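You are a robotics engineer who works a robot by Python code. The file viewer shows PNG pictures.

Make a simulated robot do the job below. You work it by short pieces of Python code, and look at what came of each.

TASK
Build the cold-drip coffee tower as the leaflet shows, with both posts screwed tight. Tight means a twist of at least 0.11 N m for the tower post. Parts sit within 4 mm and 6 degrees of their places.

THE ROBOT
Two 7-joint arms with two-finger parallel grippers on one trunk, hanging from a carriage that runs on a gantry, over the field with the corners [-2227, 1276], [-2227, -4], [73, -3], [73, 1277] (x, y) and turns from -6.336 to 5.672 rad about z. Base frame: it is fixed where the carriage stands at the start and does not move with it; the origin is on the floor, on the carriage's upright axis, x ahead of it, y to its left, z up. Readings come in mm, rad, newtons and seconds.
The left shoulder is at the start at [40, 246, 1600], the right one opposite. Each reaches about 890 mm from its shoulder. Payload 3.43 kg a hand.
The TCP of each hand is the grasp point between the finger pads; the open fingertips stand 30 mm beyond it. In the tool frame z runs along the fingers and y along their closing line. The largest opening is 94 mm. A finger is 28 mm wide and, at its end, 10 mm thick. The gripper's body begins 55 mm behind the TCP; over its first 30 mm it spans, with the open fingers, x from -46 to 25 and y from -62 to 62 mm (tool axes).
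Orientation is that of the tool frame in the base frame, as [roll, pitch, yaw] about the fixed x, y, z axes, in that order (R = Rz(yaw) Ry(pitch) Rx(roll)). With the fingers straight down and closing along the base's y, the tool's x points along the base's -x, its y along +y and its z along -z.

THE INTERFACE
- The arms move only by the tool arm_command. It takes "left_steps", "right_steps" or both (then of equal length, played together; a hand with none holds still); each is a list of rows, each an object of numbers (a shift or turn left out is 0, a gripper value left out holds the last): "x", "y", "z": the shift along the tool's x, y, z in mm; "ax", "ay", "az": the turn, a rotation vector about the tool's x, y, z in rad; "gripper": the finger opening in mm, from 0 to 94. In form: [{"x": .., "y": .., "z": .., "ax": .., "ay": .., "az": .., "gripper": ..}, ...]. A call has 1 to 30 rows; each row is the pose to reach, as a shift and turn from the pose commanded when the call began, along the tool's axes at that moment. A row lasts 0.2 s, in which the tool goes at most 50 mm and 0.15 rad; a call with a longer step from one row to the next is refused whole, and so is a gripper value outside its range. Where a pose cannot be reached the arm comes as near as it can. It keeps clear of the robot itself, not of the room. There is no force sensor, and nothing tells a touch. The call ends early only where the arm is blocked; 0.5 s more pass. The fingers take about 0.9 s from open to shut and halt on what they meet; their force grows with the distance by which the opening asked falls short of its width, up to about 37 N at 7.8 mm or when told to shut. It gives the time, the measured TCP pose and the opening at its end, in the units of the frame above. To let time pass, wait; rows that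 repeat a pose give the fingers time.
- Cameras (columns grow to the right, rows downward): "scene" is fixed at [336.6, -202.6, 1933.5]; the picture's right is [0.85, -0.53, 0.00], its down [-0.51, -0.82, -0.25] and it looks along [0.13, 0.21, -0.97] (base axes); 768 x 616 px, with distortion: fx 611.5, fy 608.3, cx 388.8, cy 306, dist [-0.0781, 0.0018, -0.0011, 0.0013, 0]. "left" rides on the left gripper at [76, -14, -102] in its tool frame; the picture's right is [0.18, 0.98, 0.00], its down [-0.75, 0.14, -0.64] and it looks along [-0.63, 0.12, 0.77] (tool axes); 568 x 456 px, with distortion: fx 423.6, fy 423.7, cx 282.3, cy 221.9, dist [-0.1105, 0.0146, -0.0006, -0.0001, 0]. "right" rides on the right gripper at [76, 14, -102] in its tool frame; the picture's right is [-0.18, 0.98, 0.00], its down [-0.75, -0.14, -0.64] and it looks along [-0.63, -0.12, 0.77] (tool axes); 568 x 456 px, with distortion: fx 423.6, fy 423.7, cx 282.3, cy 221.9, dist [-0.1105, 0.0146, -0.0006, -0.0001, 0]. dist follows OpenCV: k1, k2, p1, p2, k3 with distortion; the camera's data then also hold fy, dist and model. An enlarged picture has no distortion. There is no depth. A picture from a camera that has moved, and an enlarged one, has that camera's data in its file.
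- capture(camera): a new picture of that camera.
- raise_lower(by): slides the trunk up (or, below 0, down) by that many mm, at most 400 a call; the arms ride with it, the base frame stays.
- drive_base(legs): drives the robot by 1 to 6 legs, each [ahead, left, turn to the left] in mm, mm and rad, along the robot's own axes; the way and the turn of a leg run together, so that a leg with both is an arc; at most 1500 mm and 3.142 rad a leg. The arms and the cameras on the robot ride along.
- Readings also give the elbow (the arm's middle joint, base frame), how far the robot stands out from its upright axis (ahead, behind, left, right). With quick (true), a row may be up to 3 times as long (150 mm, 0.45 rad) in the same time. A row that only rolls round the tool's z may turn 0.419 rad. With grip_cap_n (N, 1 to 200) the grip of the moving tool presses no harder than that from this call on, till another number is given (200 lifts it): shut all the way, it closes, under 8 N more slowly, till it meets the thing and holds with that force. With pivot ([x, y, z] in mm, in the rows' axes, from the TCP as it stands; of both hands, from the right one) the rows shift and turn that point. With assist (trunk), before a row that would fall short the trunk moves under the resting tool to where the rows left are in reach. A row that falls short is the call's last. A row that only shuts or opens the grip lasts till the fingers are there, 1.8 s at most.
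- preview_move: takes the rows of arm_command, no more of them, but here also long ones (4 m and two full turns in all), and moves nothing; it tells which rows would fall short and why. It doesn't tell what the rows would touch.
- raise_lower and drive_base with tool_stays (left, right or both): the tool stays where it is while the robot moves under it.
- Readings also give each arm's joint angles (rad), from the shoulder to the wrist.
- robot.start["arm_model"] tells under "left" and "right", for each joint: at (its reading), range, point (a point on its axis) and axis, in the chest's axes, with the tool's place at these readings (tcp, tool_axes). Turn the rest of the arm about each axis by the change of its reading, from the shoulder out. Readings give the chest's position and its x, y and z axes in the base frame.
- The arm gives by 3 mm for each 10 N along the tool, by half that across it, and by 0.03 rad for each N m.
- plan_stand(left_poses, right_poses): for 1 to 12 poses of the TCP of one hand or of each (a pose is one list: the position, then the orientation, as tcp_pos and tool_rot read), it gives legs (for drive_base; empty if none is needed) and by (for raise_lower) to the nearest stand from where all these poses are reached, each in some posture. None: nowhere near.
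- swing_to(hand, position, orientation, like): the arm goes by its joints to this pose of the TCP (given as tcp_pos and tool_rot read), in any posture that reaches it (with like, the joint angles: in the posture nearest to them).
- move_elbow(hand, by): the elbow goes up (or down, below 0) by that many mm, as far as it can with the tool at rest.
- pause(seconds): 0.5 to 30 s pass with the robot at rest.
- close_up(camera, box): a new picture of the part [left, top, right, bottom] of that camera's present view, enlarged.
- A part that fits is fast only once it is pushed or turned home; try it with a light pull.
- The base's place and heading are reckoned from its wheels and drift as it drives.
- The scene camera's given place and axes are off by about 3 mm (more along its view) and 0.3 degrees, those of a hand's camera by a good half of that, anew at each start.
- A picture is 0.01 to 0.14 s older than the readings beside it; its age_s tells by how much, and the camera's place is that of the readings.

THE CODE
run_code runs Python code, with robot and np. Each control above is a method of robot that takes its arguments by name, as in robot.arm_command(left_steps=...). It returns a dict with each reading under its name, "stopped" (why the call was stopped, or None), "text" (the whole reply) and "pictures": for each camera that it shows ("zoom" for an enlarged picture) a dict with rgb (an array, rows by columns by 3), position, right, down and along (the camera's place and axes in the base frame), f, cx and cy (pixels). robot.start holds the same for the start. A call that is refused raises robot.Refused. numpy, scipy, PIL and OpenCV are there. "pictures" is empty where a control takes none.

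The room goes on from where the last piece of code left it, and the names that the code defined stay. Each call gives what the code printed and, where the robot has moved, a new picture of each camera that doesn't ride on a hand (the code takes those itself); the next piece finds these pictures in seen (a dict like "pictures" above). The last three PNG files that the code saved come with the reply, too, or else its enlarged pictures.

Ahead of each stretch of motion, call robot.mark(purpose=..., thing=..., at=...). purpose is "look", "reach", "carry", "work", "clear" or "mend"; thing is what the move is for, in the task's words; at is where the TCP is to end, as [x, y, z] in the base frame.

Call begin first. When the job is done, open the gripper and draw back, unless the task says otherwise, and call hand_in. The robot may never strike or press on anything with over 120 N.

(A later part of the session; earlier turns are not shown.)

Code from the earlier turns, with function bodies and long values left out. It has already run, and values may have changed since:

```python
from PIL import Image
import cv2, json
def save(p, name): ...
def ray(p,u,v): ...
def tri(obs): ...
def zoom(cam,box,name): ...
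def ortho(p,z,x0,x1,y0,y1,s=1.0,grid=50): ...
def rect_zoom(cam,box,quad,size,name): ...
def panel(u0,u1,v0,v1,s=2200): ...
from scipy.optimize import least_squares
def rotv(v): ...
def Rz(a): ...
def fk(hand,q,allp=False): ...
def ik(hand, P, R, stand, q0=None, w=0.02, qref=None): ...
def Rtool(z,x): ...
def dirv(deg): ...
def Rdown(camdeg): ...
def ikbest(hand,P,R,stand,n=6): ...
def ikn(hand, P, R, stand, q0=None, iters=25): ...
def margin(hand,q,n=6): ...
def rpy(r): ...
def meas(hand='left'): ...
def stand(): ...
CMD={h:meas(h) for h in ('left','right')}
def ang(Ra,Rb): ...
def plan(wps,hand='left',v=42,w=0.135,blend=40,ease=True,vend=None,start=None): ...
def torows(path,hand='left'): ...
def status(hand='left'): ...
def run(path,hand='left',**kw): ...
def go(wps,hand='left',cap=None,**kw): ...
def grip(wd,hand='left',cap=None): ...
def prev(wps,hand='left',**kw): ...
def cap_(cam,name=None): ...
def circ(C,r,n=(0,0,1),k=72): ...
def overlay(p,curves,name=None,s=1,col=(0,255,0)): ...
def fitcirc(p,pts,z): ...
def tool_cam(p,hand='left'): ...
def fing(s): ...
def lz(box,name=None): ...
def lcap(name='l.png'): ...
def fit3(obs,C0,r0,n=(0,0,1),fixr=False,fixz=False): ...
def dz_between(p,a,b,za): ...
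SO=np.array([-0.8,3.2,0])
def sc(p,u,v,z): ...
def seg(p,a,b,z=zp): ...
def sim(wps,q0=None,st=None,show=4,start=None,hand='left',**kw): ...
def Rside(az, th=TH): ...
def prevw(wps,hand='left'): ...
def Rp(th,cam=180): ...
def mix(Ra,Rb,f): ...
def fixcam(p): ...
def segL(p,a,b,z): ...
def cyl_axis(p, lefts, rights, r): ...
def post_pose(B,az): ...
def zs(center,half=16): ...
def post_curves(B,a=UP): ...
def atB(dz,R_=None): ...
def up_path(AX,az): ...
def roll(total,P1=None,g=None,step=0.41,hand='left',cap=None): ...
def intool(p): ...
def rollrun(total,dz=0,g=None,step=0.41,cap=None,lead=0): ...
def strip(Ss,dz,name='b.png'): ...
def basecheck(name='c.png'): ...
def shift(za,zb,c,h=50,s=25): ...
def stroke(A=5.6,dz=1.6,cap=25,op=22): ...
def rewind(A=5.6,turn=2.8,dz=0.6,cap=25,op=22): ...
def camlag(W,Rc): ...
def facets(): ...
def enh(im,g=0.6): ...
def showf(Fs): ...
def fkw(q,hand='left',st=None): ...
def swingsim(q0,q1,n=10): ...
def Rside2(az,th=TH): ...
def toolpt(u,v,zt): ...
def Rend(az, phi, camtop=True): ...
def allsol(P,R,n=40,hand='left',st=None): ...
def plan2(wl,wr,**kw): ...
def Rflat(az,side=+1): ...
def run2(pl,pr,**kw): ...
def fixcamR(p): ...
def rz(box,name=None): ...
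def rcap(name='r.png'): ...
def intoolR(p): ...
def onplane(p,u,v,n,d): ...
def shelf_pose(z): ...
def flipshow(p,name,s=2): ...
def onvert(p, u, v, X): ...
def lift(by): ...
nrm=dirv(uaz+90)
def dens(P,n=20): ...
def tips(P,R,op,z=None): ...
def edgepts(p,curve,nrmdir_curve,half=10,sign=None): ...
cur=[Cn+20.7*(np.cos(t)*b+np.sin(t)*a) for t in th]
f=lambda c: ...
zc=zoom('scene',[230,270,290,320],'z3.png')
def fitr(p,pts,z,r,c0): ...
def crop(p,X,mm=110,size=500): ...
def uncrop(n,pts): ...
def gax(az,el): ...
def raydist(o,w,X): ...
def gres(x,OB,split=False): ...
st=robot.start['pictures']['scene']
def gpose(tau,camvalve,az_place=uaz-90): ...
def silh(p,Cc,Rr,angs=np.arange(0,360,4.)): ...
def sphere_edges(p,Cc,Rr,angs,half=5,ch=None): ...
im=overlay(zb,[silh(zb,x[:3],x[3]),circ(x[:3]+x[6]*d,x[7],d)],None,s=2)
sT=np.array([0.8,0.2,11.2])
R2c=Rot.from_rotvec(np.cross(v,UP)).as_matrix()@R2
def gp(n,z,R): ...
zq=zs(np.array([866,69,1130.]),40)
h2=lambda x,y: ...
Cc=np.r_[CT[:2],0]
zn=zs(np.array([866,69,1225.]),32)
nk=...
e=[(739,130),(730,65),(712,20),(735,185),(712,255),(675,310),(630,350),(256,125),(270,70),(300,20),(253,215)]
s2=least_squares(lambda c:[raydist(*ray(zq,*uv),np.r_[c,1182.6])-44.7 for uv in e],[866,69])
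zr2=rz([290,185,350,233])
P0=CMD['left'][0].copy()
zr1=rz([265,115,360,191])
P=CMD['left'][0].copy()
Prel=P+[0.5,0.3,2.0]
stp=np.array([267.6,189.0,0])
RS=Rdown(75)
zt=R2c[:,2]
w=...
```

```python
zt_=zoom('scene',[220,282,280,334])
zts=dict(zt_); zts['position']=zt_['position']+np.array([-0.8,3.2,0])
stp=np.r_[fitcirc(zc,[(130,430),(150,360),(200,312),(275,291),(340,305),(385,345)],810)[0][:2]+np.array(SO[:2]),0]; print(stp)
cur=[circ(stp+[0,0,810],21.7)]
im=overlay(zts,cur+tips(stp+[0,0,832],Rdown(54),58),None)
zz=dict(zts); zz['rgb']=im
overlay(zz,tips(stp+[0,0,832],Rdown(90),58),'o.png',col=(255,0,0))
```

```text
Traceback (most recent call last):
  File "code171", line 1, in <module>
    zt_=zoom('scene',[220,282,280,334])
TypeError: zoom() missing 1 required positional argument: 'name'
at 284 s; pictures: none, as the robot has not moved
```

```python
zt_=zoom('scene',[220,282,280,334],'z1.png')
zts=dict(zt_); zts['position']=zt_['position']+np.array([-0.8,3.2,0])
stp=np.r_[fitcirc(zc,[(130,430),(150,360),(200,312),(275,291),(340,305),(385,345)],810)[0][:2]+np.array(SO[:2]),0]; print(stp)
cur=[circ(stp+[0,0,810],21.7)]
im=overlay(zts,cur+tips(stp+[0,0,832],Rdown(54),58),None)
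zz=dict(zts); zz['rgb']=im
overlay(zz,tips(stp+[0,0,832],Rdown(90),58),'o.png',col=(255,0,0))
```

```text
[267.5 189.1   0. ]
at 284 s; pictures: z1.png, o.png
```

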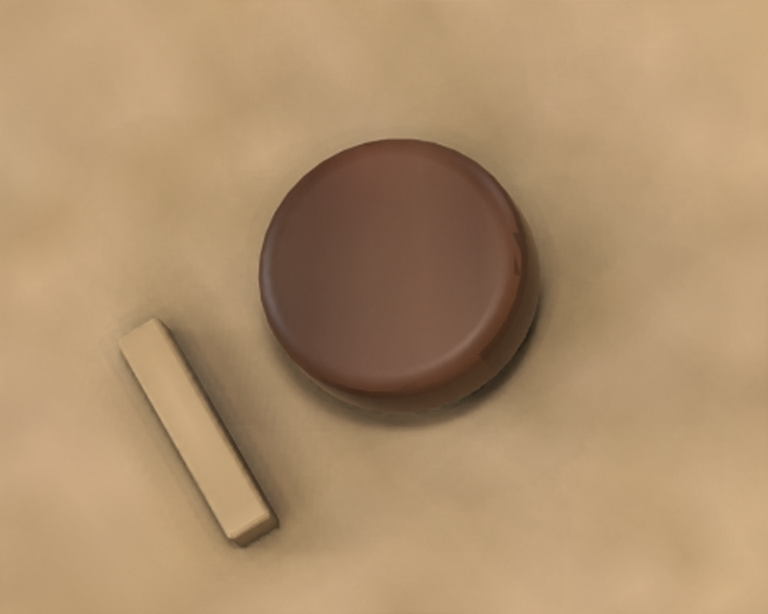

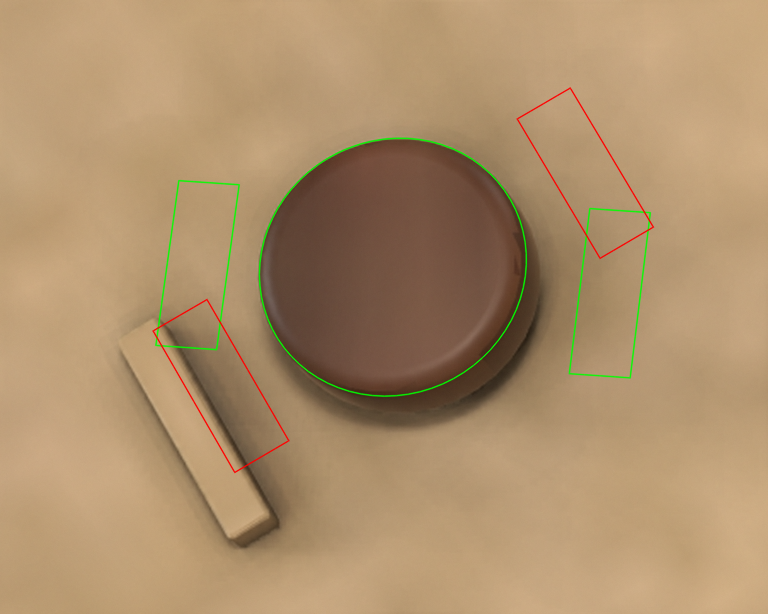

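```python
RS=Rdown(48)
robot.mark(purpose='clear',thing='globe',at=[float(x) for x in Prel-75*zt])
run([(Prel,R2c,94)]*3)
lg8=lcap('l.png')
Pm,Rm=meas('left'); print(Rm.T@(Pm-Prel))
eL=sphere_edges(lg8,Pm+Rm@sT,44.7,np.r_[np.arange(-40,30,5.),np.arange(150,225,5.)],5)
overlay(lg8,[silh(lg8,Pm+Rm@sT,44.7)],'o.png',s=2)
```

```text
t=284.2 stop=None tcp=[ 857.6   77.9 1155.9] d=[-0.9  1.2  0.1] drot(mrad)=[ 1.2 -5.   5.1] grip=94.1 q=[0.67, 1.66, -1.92, 1.64, 0.84, -0.75, 1.85] elbow=[ 651.8  338.6 1509.1] chestz=1514.2
[ 0.3  0.4 -1.4]
at 284 s; pictures: scene, l.png, o.png
```

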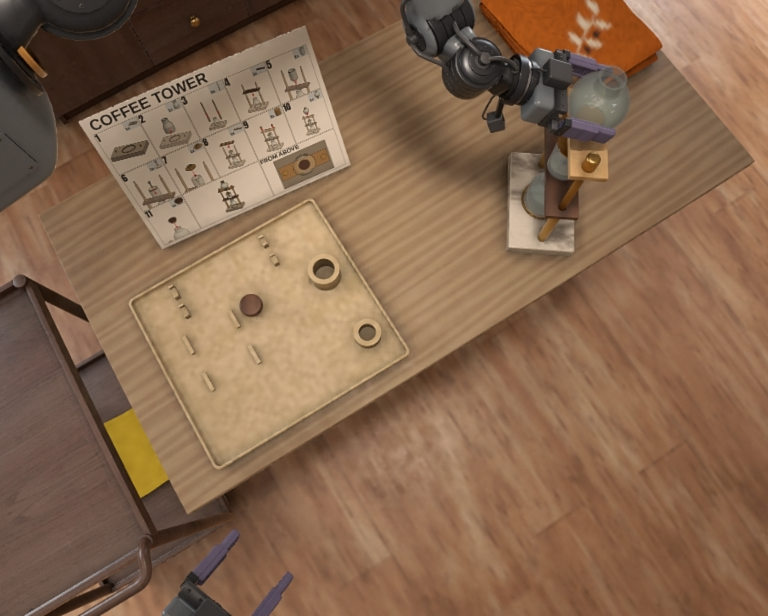

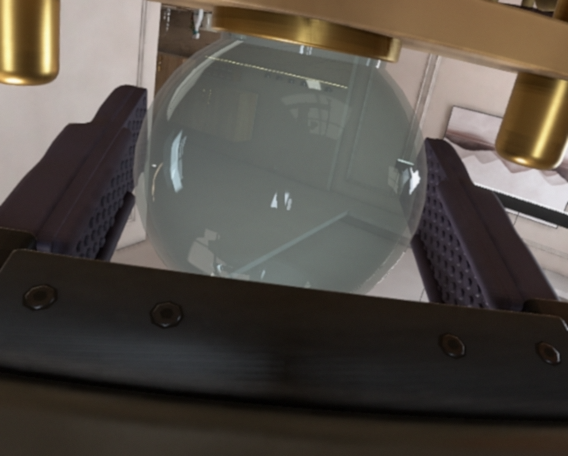

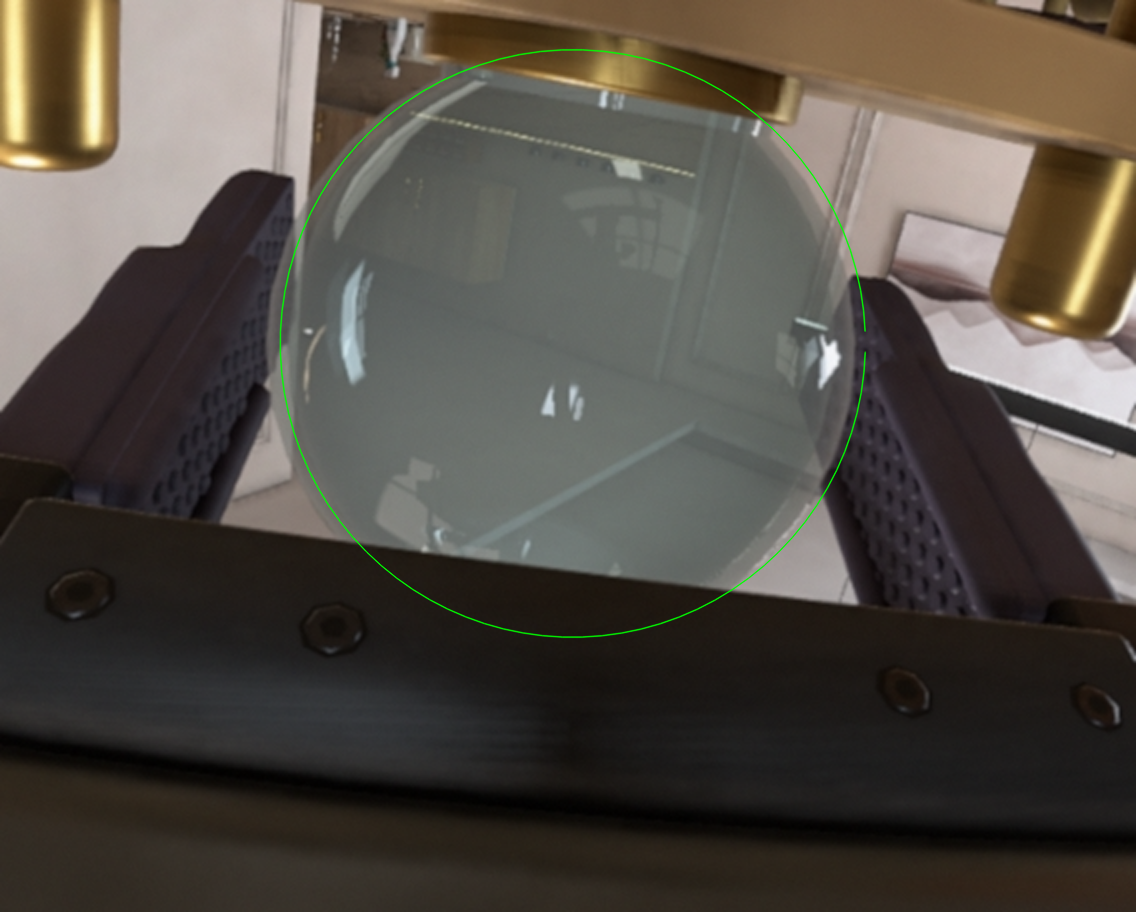

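```python
Pr2=Prel-1.3*R2c[:,1]
w=[(Pr2-75*zt,R2c,94),(Pr2-170*zt+[0,0,-30],mix(R2c,RS,0.25),80),(stp+[130,-20,1000],mix(R2c,RS,0.85),56),(stp+[0,0,930],RS,56),(stp+[0,0,885],RS,56)]
prev(w)
first=[(Pr2-2*zt,R2c,94),(Pr2-10*zt,R2c,94),(Pr2-26*zt,R2c,94)]
rest=plan(w,start=(first[-1][0],R2c),blend=20)
run(first+rest[:1]) if False else None
robot.mark(purpose='clear',thing='globe',at=[float(x) for x in w[0][0]])
run(first+[(Pr2-52*zt,R2c,94),(Pr2-75*zt,R2c,94)])
lg9=lcap('l.png')
robot.mark(purpose='reach',thing='stopper',at=[float(stp[0]),float(stp[1]),832.])
go(w[1:],blend=30)
ls1=lcap('l2.png')
zl=lz([190,10,380,162],'z1.png')
zr1=rz([255,120,375,216]); flipshow(zr1,'a.png',2)
```

```text
21 rows; every row is in reach
t=285.7 stop=None tcp=[ 798.5  120.1 1178.2] d=[-1.2  2.2  0.6] drot(mrad)=[ 2.9 -3.7  2. ] grip=94.1 q=[0.59, 1.74, -1.98, 1.88, 1.13, -0.81, 1.62] elbow=[ 653.6  358.5 1532.3] chestz=1514.2
t=289.9 stop=None tcp=[267.4 189.1 886.1] d=[-0.1 -0.   1.1] drot(mrad)=[-5.4  0.   2.2] grip=56.0 q=[0.47, 0.8, -1.76, 1.9, -0.58, -0.96, 1.36] elbow=[ 550.1  206.5 1281.6] chestz=1514.1
at 290 s; pictures: scene, l2.png, z1.png, a.png
```

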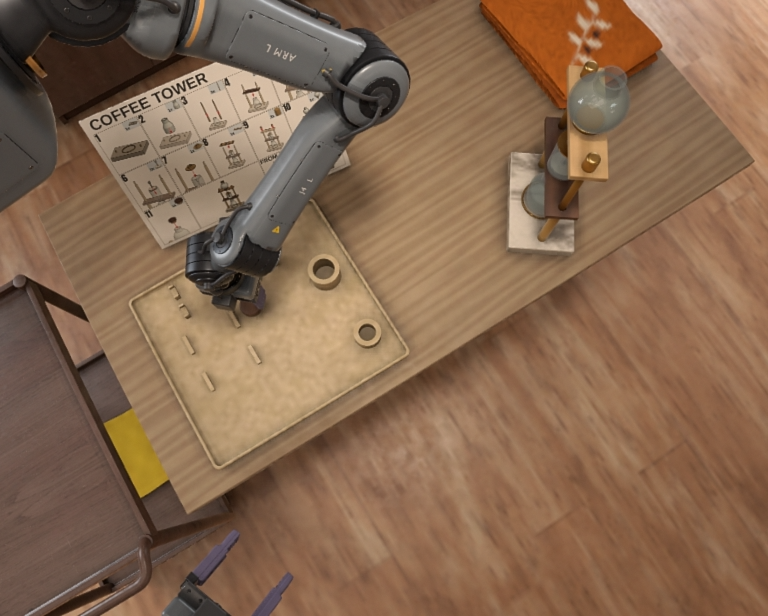

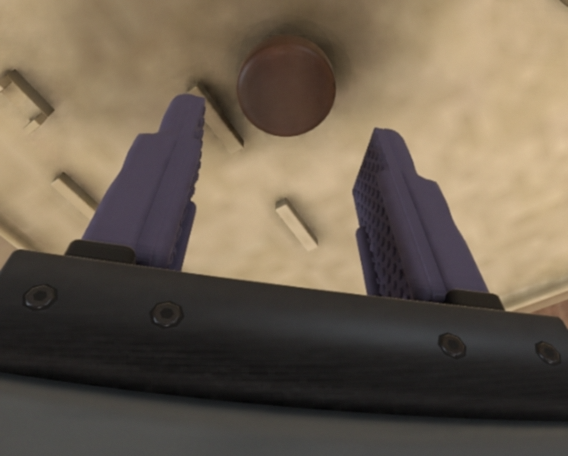

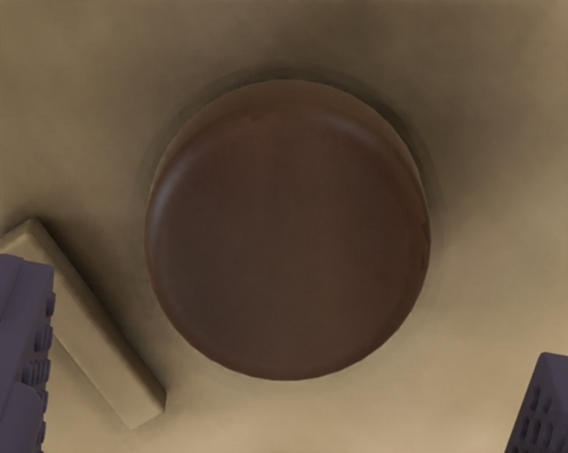

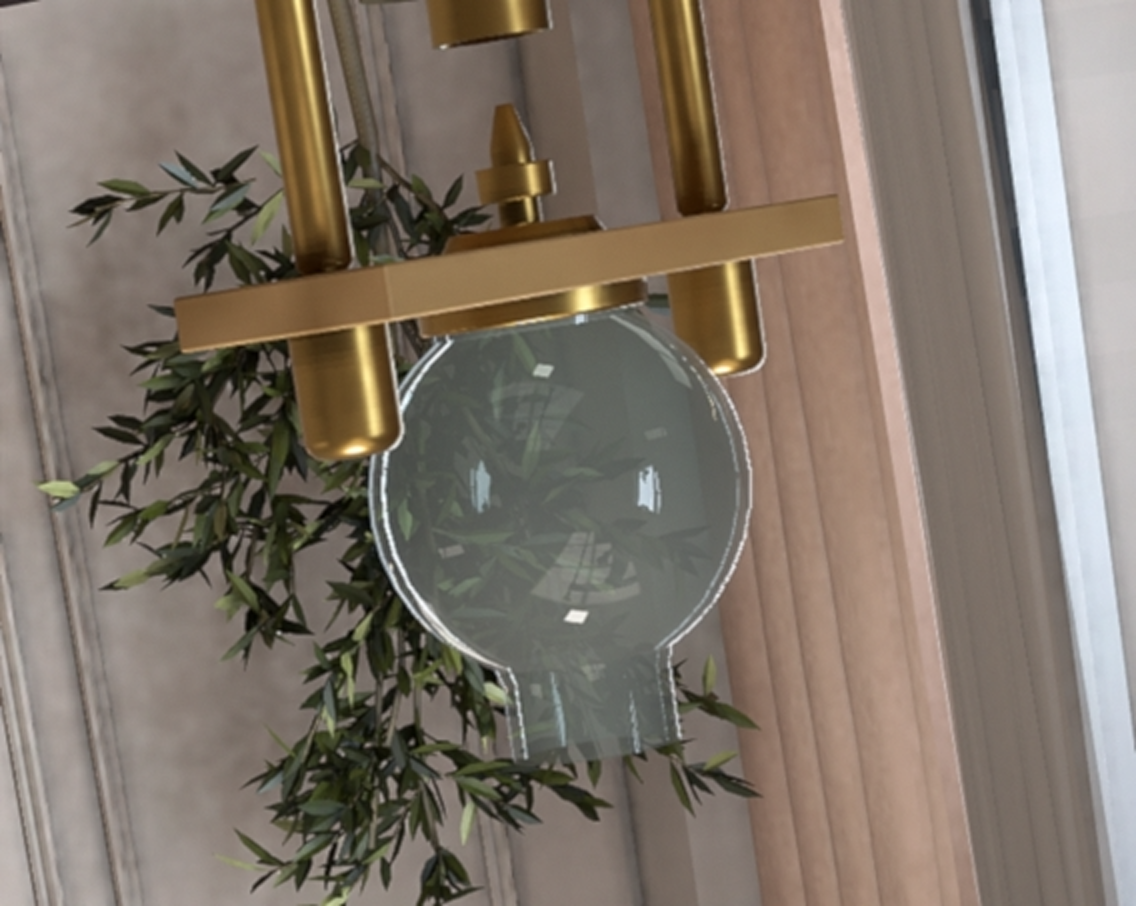

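```python
topL=[(145,240),(153,290),(180,335),(230,370),(285,380),(345,367),(398,328),(425,275),(431,235)]
botL=[(160,165),(190,118),(235,89),(285,79),(335,88),(380,117),(412,162)]
topS=[(260,275),(272,220),(305,175),(350,147),(400,138),(450,150),(490,178),(265,315)]
botS=[(538,300),(525,345),(495,380),(455,404),(410,413),(360,408)]
print('top',fit3([(zl,topL),(zts,topS)],[267.5,189,810],21.7))
print('bottom',fit3([(zl,botL),(zts,botS)],[267.5,189,800],21.7))
for h in (808,811,814): print(h,fitcirc(zl,topL,h),fitcirc(zl,botL,h-11))
zn=zs(np.array([866,69,1205.]),26); save(zn,'z1.png')
```

```text
top (array([267.4, 189.2, 809. ]), 21.81, 0.56)
bottom (array([267.5, 189.5, 796.6]), 21.86, 0.45)
808 (array([267.5, 189. , 808. ]), 22.11, 0.19) (array([267.7, 189.5, 797. ]), 21.84, 0.1)
811 (array([268.1, 190.1, 811. ]), 21.74, 0.19) (array([268.3, 190.6, 800. ]), 21.5, 0.1)
814 (array([268.8, 191.2, 814. ]), 21.37, 0.18) (array([268.9, 191.6, 803. ]), 21.15, 0.1)
at 290 s; pictures: z1.png
```

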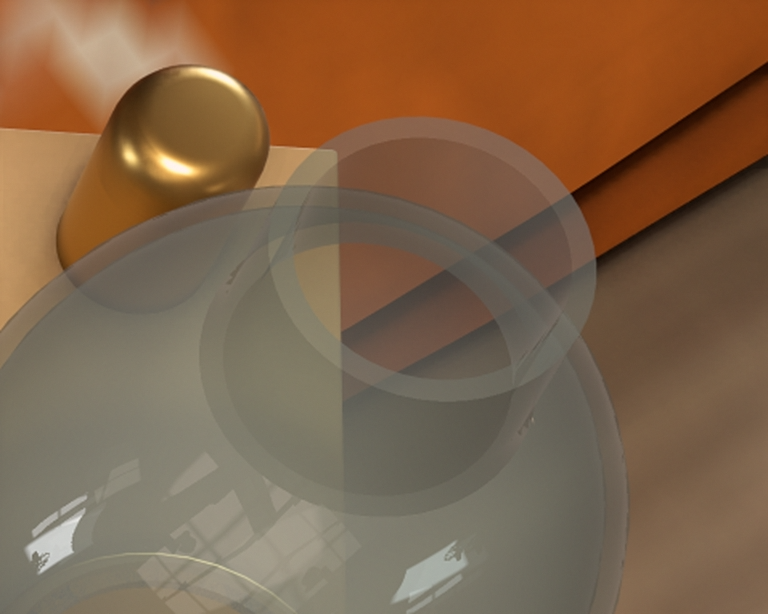

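```python
nk=[(269,245),(285,185),(335,137),(420,117),(505,137),(570,190),(596,270),(580,335),(525,385),(445,401),(360,381),(295,325)]
for h in (1214,1215.3,1216.5): print(h,fitcirc(zn,nk,h))
print('right cam neck',onvert(zr1,*h2(512,760),Cc),onvert(zr1,*h2(682,738),Cc))
GS=np.array([267.7,189.3,828.3])
go([(GS,RS,54)],v=25)
grip(0,cap=25)
mS=meas('left'); zg=lz([190,50,380,202],'z1.png')
```

```text
1214 (array([ 869.5,   68.5, 1214. ]), 20.05, 0.16)
1215.3 (array([ 868.6,   68. , 1215.3]), 20.01, 0.16)
1216.5 (array([ 867.7,   67.5, 1216.5]), 19.98, 0.16)
right cam neck (-23.04, 1212.75) (17.57, 1213.6)
t=291.3 stop=None tcp=[267.1 189.2 828.2] d=[-0.6 -0.1 -0.1] drot(mrad)=[-3.9 -1.3  0.2] grip=54.2 q=[0.44, 0.71, -1.81, 1.69, -0.42, -0.87, 1.24] elbow=[ 529.2  208.5 1261.4] chestz=1514.1
t=292.7 stop=None tcp=[267.1 189.3 828.1] d=[-0.6  0.  -0.2] drot(mrad)=[-3.9 -1.3  0.2] grip=42.3 q=[0.43, 0.71, -1.81, 1.69, -0.42, -0.87, 1.24] elbow=[ 529.2  208.5 1261.4] chestz=1514.1
at 293 s; pictures: scene, z1.png
```

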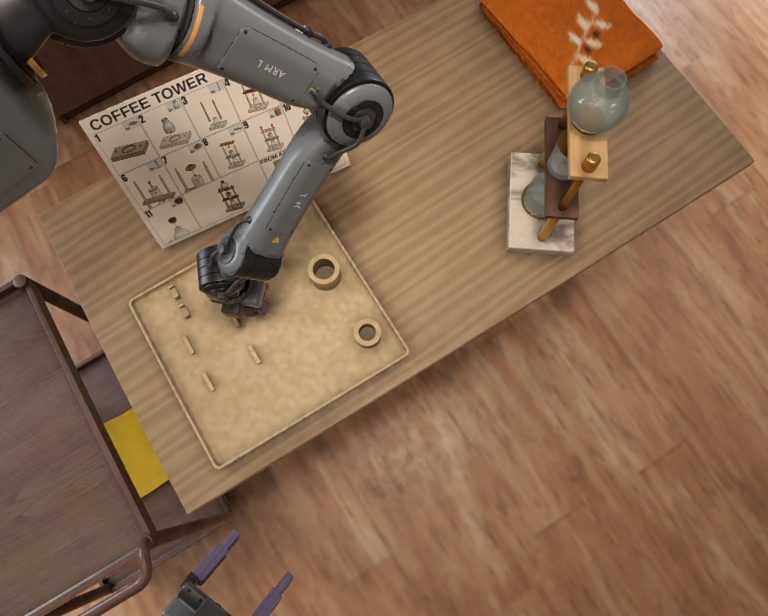

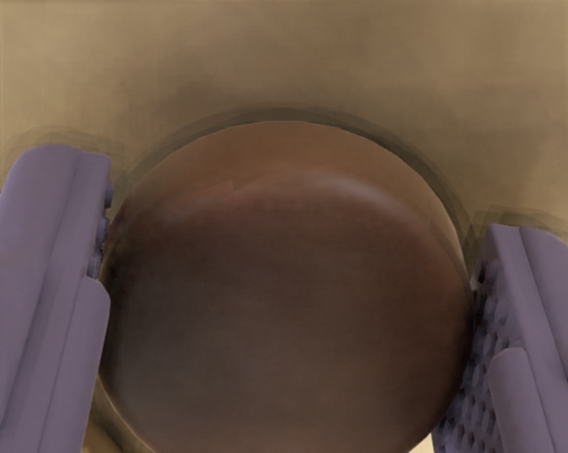

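```python
c=fitcirc(zg,[(125,200),(165,156),(220,130),(285,121),(350,133),(410,166),(450,215)],797); sTt=mS[1].T@(c[0]-mS[0]); print(c,sTt)
NK=np.array([867.1,70.7,0]); RS2=Rdown(54)
PS=NK-RS2@np.r_[sTt[:2],0]-np.array([-0.5,1.0,0])
w=[(GS+[0,0,70],RS),(PS+125*nrm+[0,0,1270],RS2),(PS+60*nrm+[0,0,1278],RS2),(PS+[0,0,1278],RS2),(PS+[0,0,1267],RS2)]
prev(w); q=sim(w,show=4)
```

```text
(array([266.9, 188.2, 797. ]), 22.74, 0.17) [-0.9  0.5 31.1]
22 rows; every row is in reach
0 [267.7 189.3 848.4] 0.0 [0.43, 0.75, -1.77, 1.76, -0.47, -0.9, 1.25] elb [ 538.8  210.4 1267.7] wr [ 267.7  189.3 1038.4]
4 [356.1 181.3 964.1] 0.0 [0.47, 1.15, -1.61, 2.16, -0.72, -0.87, 1.35] elb [ 622.   251.4 1365.7] wr [ 356.1  181.3 1154.2]
8 [ 484.4  169.7 1059.7] 0.0 [0.57, 1.63, -1.47, 2.31, -0.8, -0.52, 1.24] elb [ 657.2  321.4 1505.2] wr [ 484.4  169.7 1249.8]
12 [ 612.8  158.1 1155.3] 0.0 [0.65, 1.95, -1.28, 2.2, -0.91, -0.08, 1.06] elb [ 635.5  381.5 1598. ] wr [ 612.7  158.1 1345.3]
16 [ 741.1  146.6 1250.9] 0.0 [0.57, 2.05, -1.02, 1.85, -1.09, 0.28, 0.81] elb [ 622.8  384.1 1634.2] wr [ 741.1  146.5 1440.9]
20 [ 865.1   72.6 1277.7] 0.0 [-0.37, 1.93, -0.19, 1.12, -1.18, 0.55, 0.51] elb [ 643.7  259.5 1609. ] wr [ 865.    72.6 1467.7]
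21 [ 867.7   70.7 1267. ] 0.0 [-0.42, 1.94, -0.2, 1.11, -1.12, 0.58, 0.54] elb [ 643.3  252.9 1607.9] wr [ 867.7   70.7 1457. ]
at 293 s; pictures: scene
```

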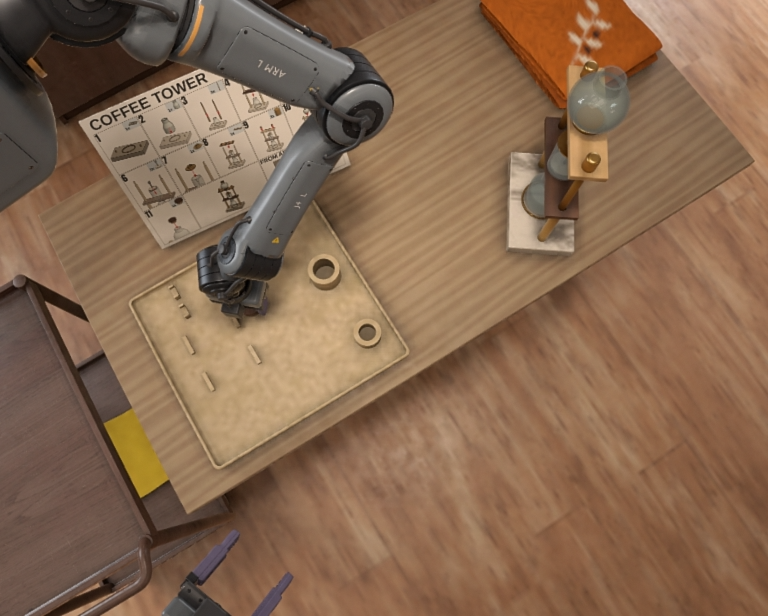

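```python
c=fitr(zg,[(125,200),(165,156),(220,130),(285,121),(350,133),(410,166),(450,215)],797,21.85,[267,189]); sTt=mS[1].T@(np.r_[c[0],797]-mS[0]); print(c,sTt)
PS=NK-RS2@np.r_[sTt[:2],0]-np.array([-0.5,1.0,0])
w=[(GS+[0,0,70],RS),(PS+125*nrm+[0,0,1270],RS2),(PS+60*nrm+[0,0,1278],RS2),(PS+[0,0,1278],RS2),(PS+[0,0,1267],RS2)]
robot.mark(purpose='carry',thing='stopper',at=[float(NK[0]),float(NK[1]),1246.5])
go(w,v=40,blend=25)
zr2=rz([296,190,350,233]); flipshow(zr2,'a.png',2)
zn2=zs(np.array([866,69,1220.]),26); save(zn2,'z1.png')
zg2=lz([190,50,380,202],'z2.png')
```

```text
(array([267.5, 189.1]), 0.39) [ 0.2  0.3 31.1]
t=298.1 stop=None tcp=[ 866.6   70.8 1266.2] d=[-0.6  1.1 -0.8] drot(mrad)=[ 0.1 -3.3  4.5] grip=42.3 q=[-0.44, 1.87, -0.04, 1.06, -1.25, 0.47, 0.46] elbow=[ 648.5  257.9 1590.2] chestz=1514.6
at 298 s; pictures: scene, a.png, z1.png, z2.png
```

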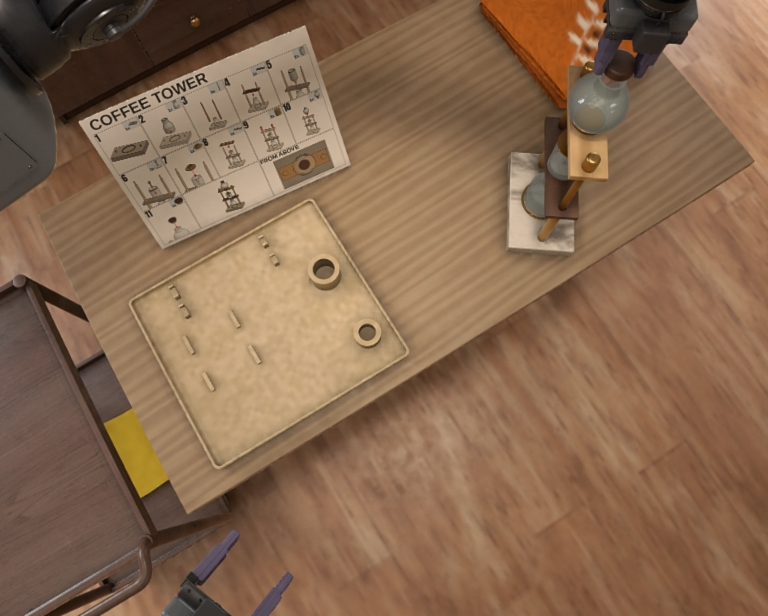

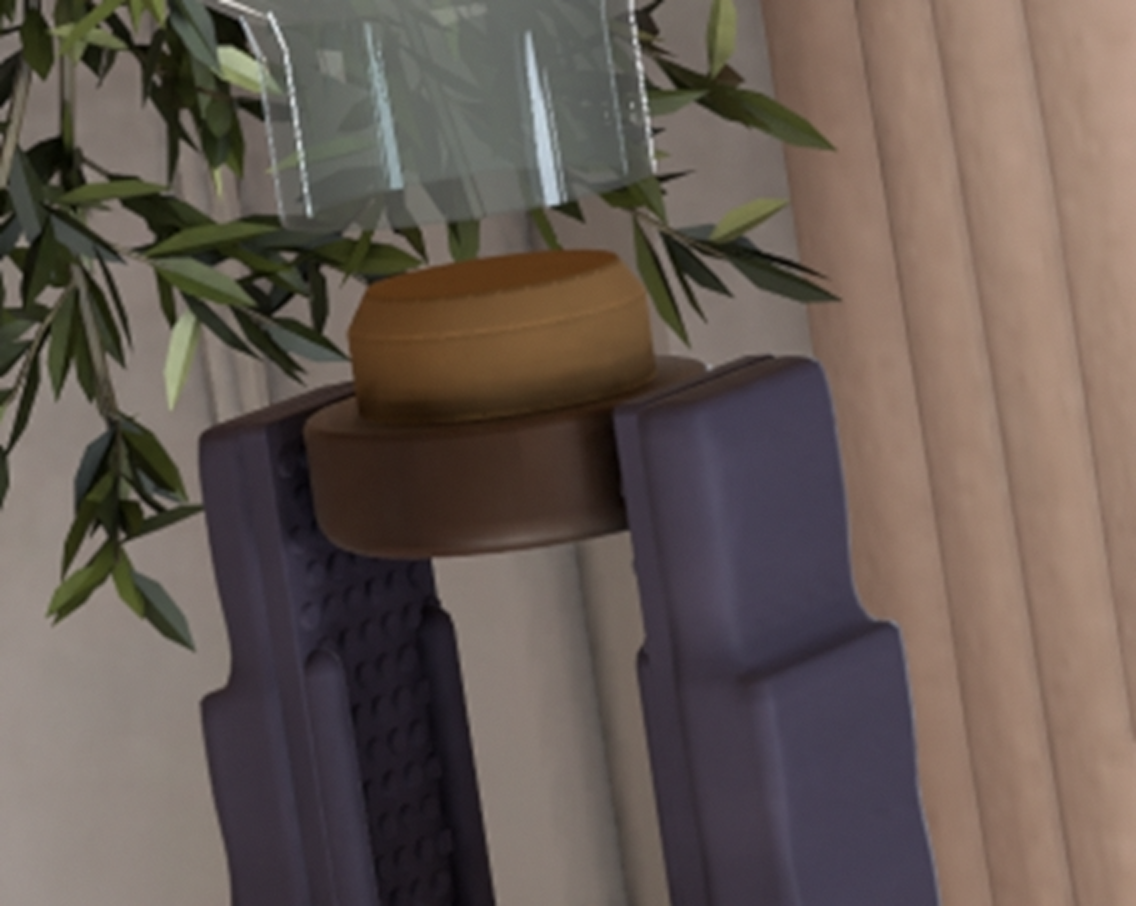

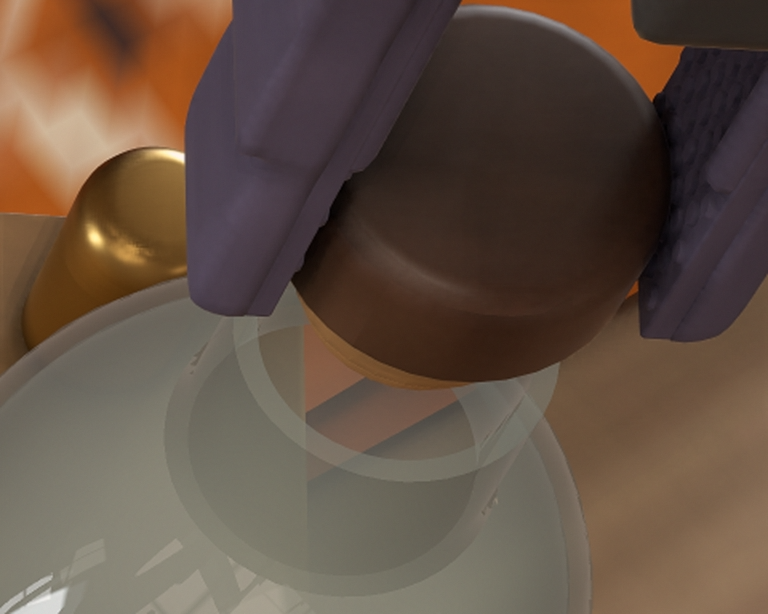

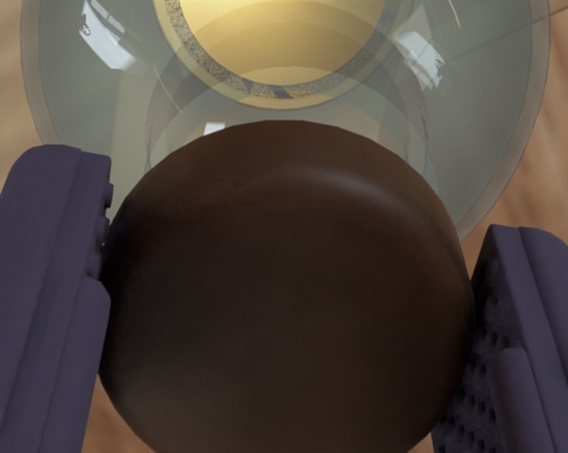

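```python
nl,nr=onvert(zr2,*h2(280,225),Cc),onvert(zr2,*h2(657,172),Cc); pl,pr=onvert(zr2,*h2(348,335),Cc),onvert(zr2,*h2(648,297),Cc)
print('neck',nl,nr,'plug',pl,pr,'plug bottom',onvert(zr2,*h2(366,293),Cc),onvert(zr2,*h2(617,256),Cc),'head underside',onvert(zr2,*h2(304,426),Cc),onvert(zr2,*h2(707,367),Cc))
hd=[(300,292),(335,335),(385,367),(440,381),(500,380),(550,365),(590,340)]
nk2=[(233,330),(245,385),(280,432),(335,467),(400,481),(465,474),(520,445),(553,395)]
for dz in (19.5,20.5,21.5): print(dz,fitr(zn2,hd,1215.5+dz,21.85,[868,68])[0]-fitr(zn2,nk2,1215.5,20.0,[868,68])[0])
```

```text
neck (-23.19, 1213.51) (17.01, 1213.9) plug (-17.78, 1226.27) (14.21, 1226.98) plug bottom (-15.24, 1222.11) (11.59, 1222.16) head underside (-23.84, 1235.22) (19.32, 1235.29)
19.5 [1.2 1.8]
20.5 [0.5 1.4]
21.5 [-0.3  1. ]
at 298 s; pictures: none, as the robot has not moved
```

```python
PS2=PS+[0.35,-1.05,0]
go([(PS2+[0,0,1261],RS2),(PS2+[0,0,1243.3],RS2)],v=6,blend=3)
zr2=rz([296,183,350,226]); flipshow(zr2,'a.png',2)
zn2=zs(np.array([866,69,1215.]),26); save(zn2,'z1.png')
```

```text
t=299.5 stop=None tcp=[ 867.5   70.5 1245.4] d=[-0.1  1.8  2.1] drot(mrad)=[-1.5 -2.1  4.5] grip=42.3 q=[-0.52, 1.85, -0.01, 1.06, -1.2, 0.47, 0.48] elbow=[ 649.4  256.  1580.3] chestz=1514.6
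at 300 s; pictures: scene, a.png, z1.png
```

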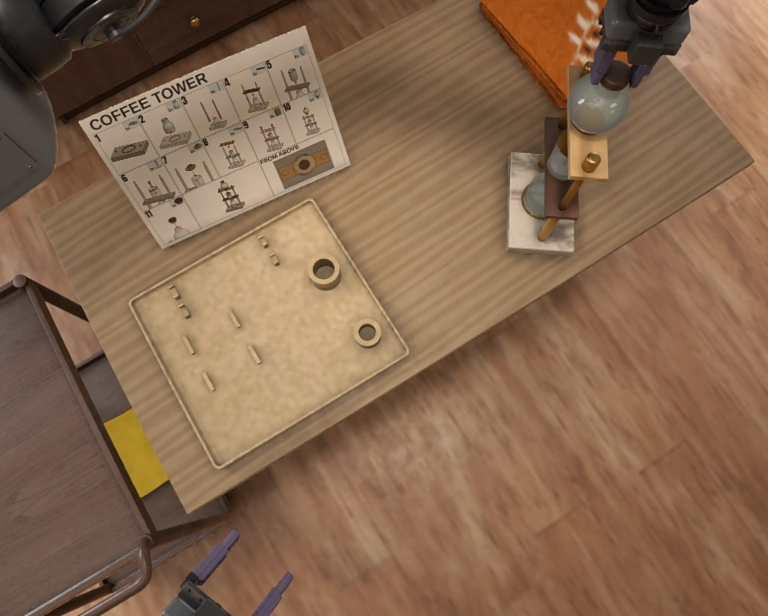

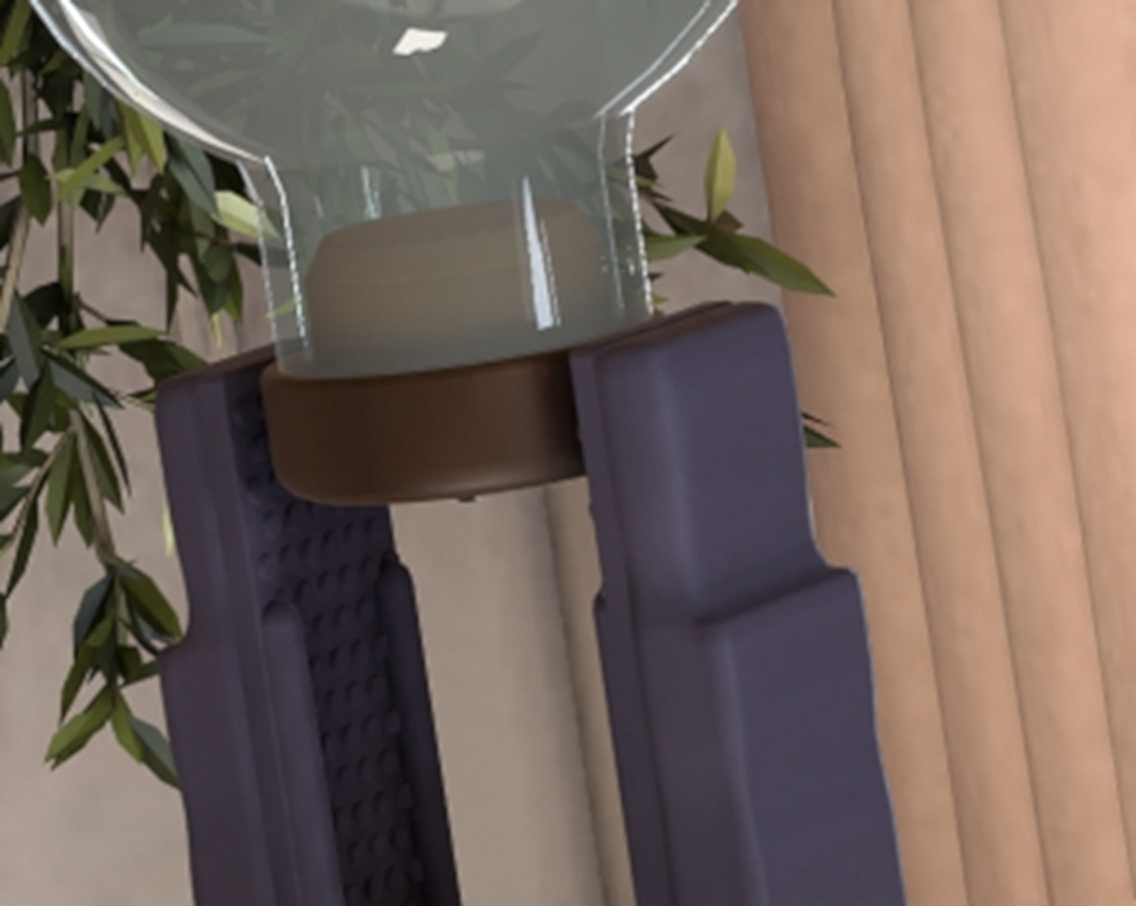

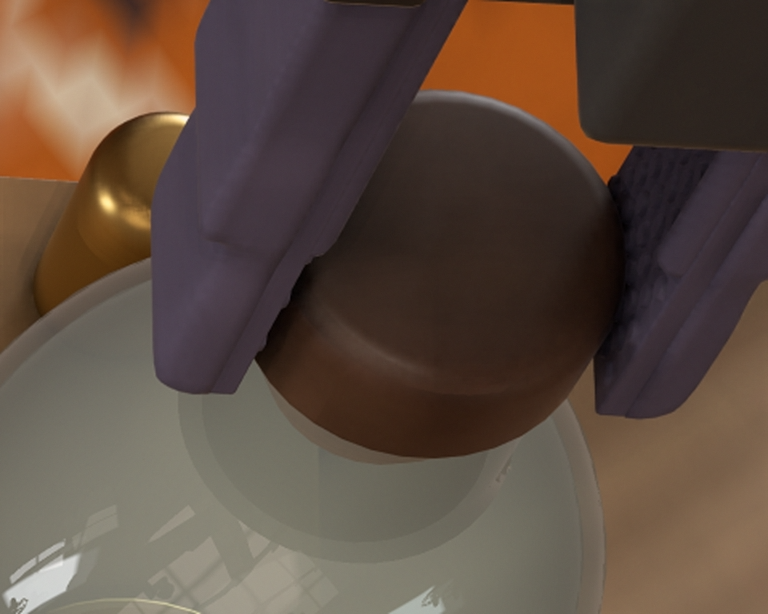

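```python
P=CMD['left'][0].copy()
w=[(np.r_[P[:2],1280],RS2,64),(np.r_[P[:2],1280]+80*nrm,RS2,64),(np.r_[P[:2],1235]+230*nrm+[-20,-30,0],RS2,64)]
prev(w)
robot.mark(purpose='clear',thing='stopper',at=[float(x) for x in w[-1][0]])
run([(np.r_[P[:2],1245.2],RS2,64)]*3)
go(w,blend=15)
zA_=rz([235,0,395,128]); zB_=rz([245,105,395,225])
Image.fromarray(np.vstack([cv2.resize(zB_['rgb'][::-1,::-1],None,fx=1.5,fy=1.5),cv2.resize(zA_['rgb'][::-1,::-1],None,fx=1.5,fy=1.5)])).save('a.png')
zf=zoom('scene',[440,50,700,258],'z1.png')
basecheck(None)
```

```text
8 rows; every row is in reach
t=300.3 stop=None tcp=[ 867.9   70.5 1244.4] d=[ 0.3  1.8 -0.8] drot(mrad)=[-0.3 -0.5  4.5] grip=64.5 q=[-0.52, 1.85, -0.01, 1.06, -1.2, 0.48, 0.48] elbow=[ 650.9  256.5 1583.7] chestz=1514.6
t=302.5 stop=None tcp=[ 659.6  173.5 1234.6] d=[-2.  -0.5 -0.4] drot(mrad)=[-1.5 -2.1  6.5] grip=64.5 q=[0.57, 2.17, -1.13, 2.17, -0.93, 0.17, 1.01] elbow=[ 604.5  404.3 1661.2] chestz=1515.0
base corner shifts px (0.4 mm each): [(-0.4, 0.4, 0.99), (-0.2, -0.7, 1.0), (-2.0, 0.2, 0.99), (10.0, 10.0, 0.2)]
at 303 s; pictures: scene, a.png, z1.png
```

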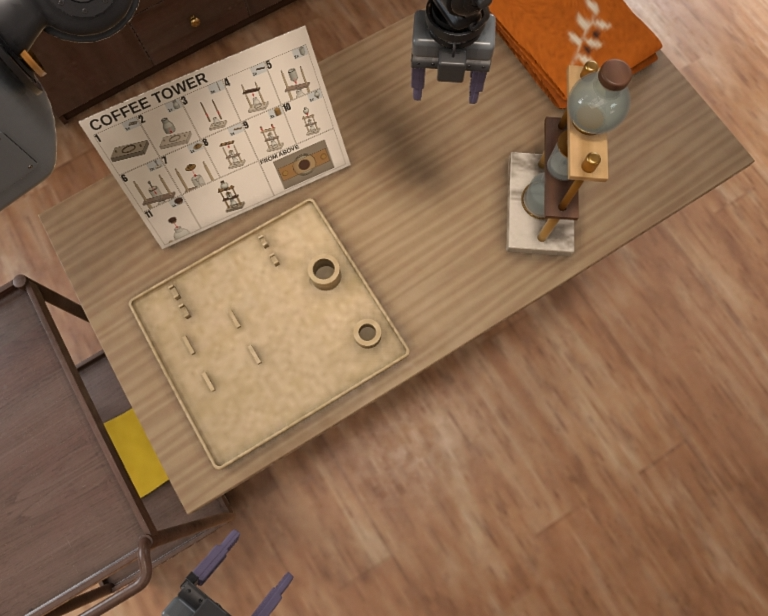

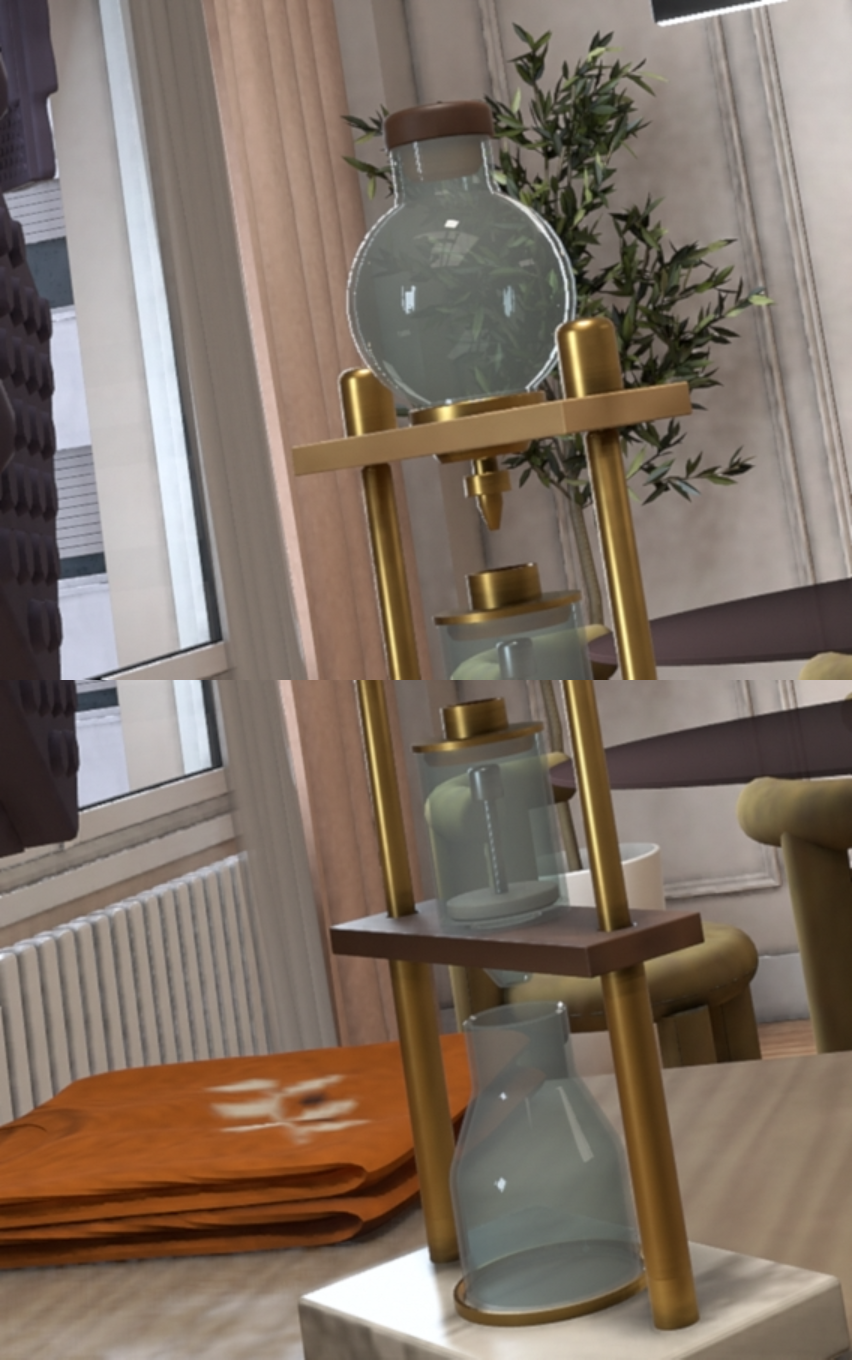

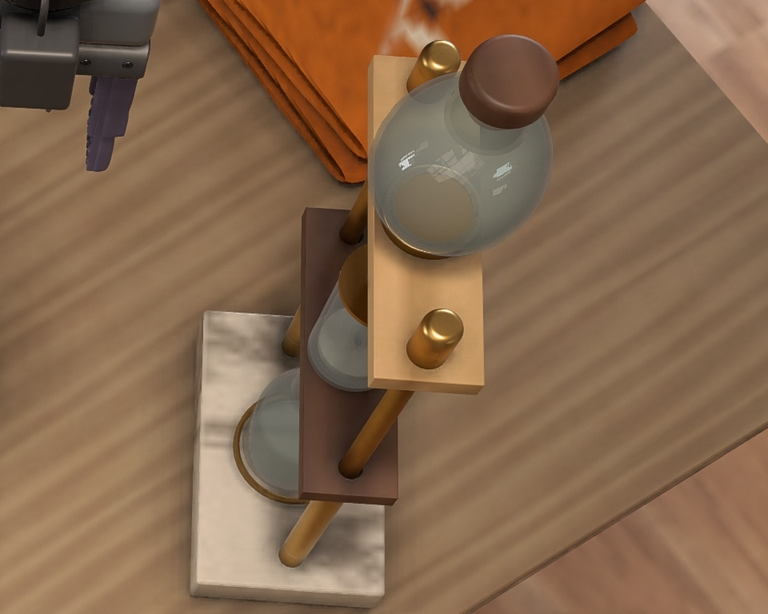

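```python
zoom('scene',[262,132,346,199],'z1.png')
S=cap_('scene','s.png')
Image.fromarray(np.hstack([st['rgb'],S['rgb']])).save('o.png')
zr3=rz([275,0,355,64]); Image.fromarray(zr3['rgb'][::-1,::-1]).save('a.png')
```

```text
at 303 s; pictures: s.png, o.png, a.png
```

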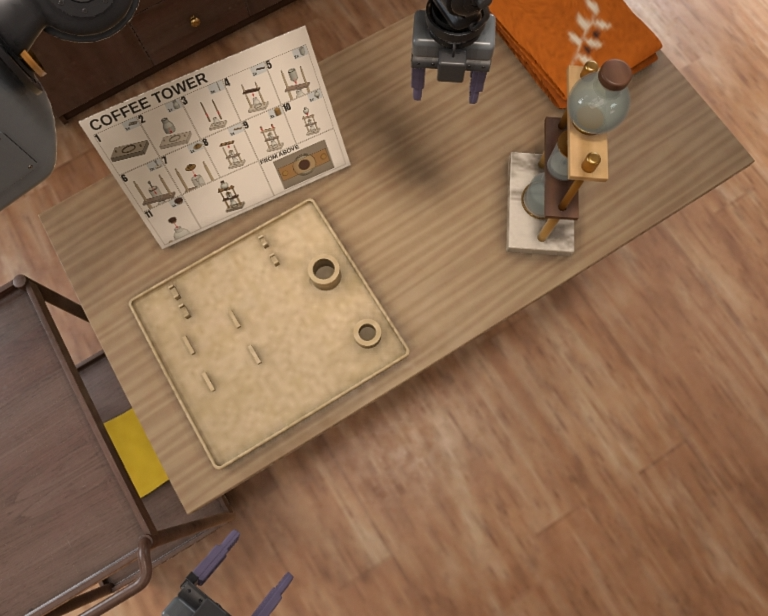

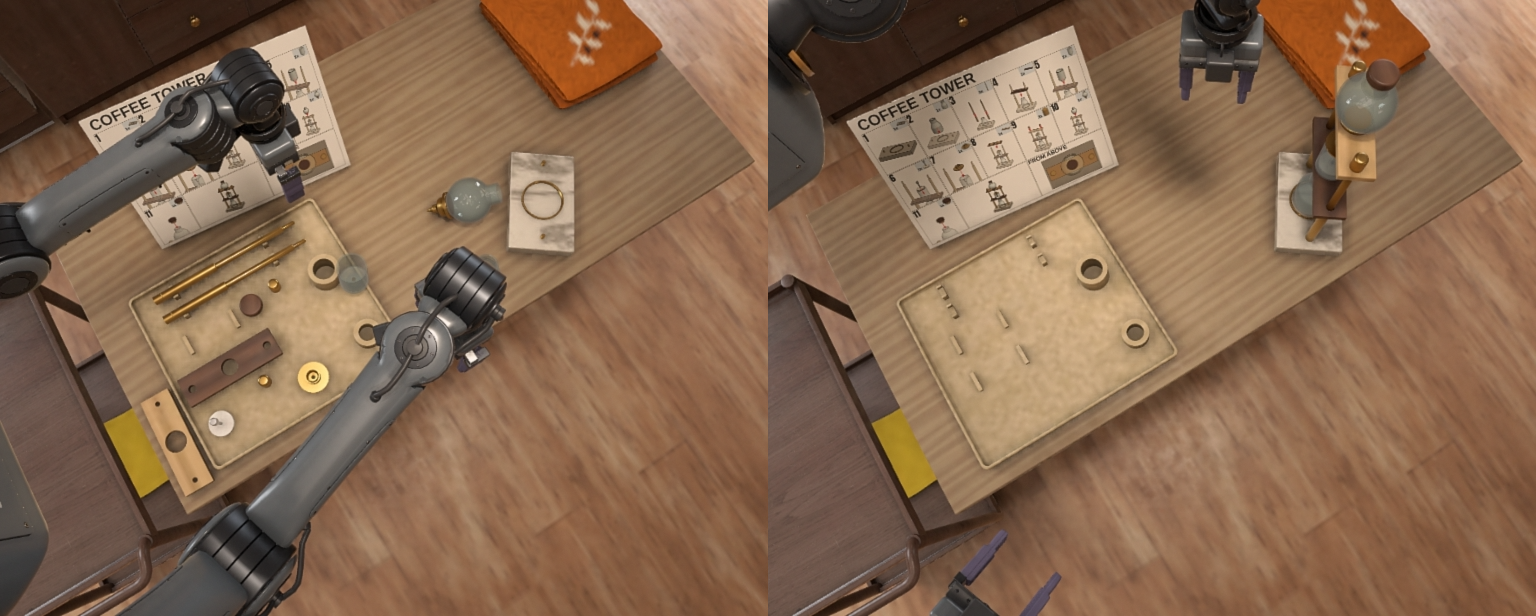

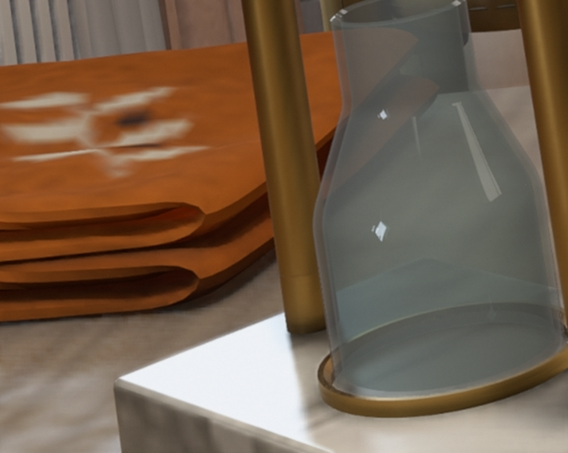

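Request:
hand_in()

```text
Handed in.
```

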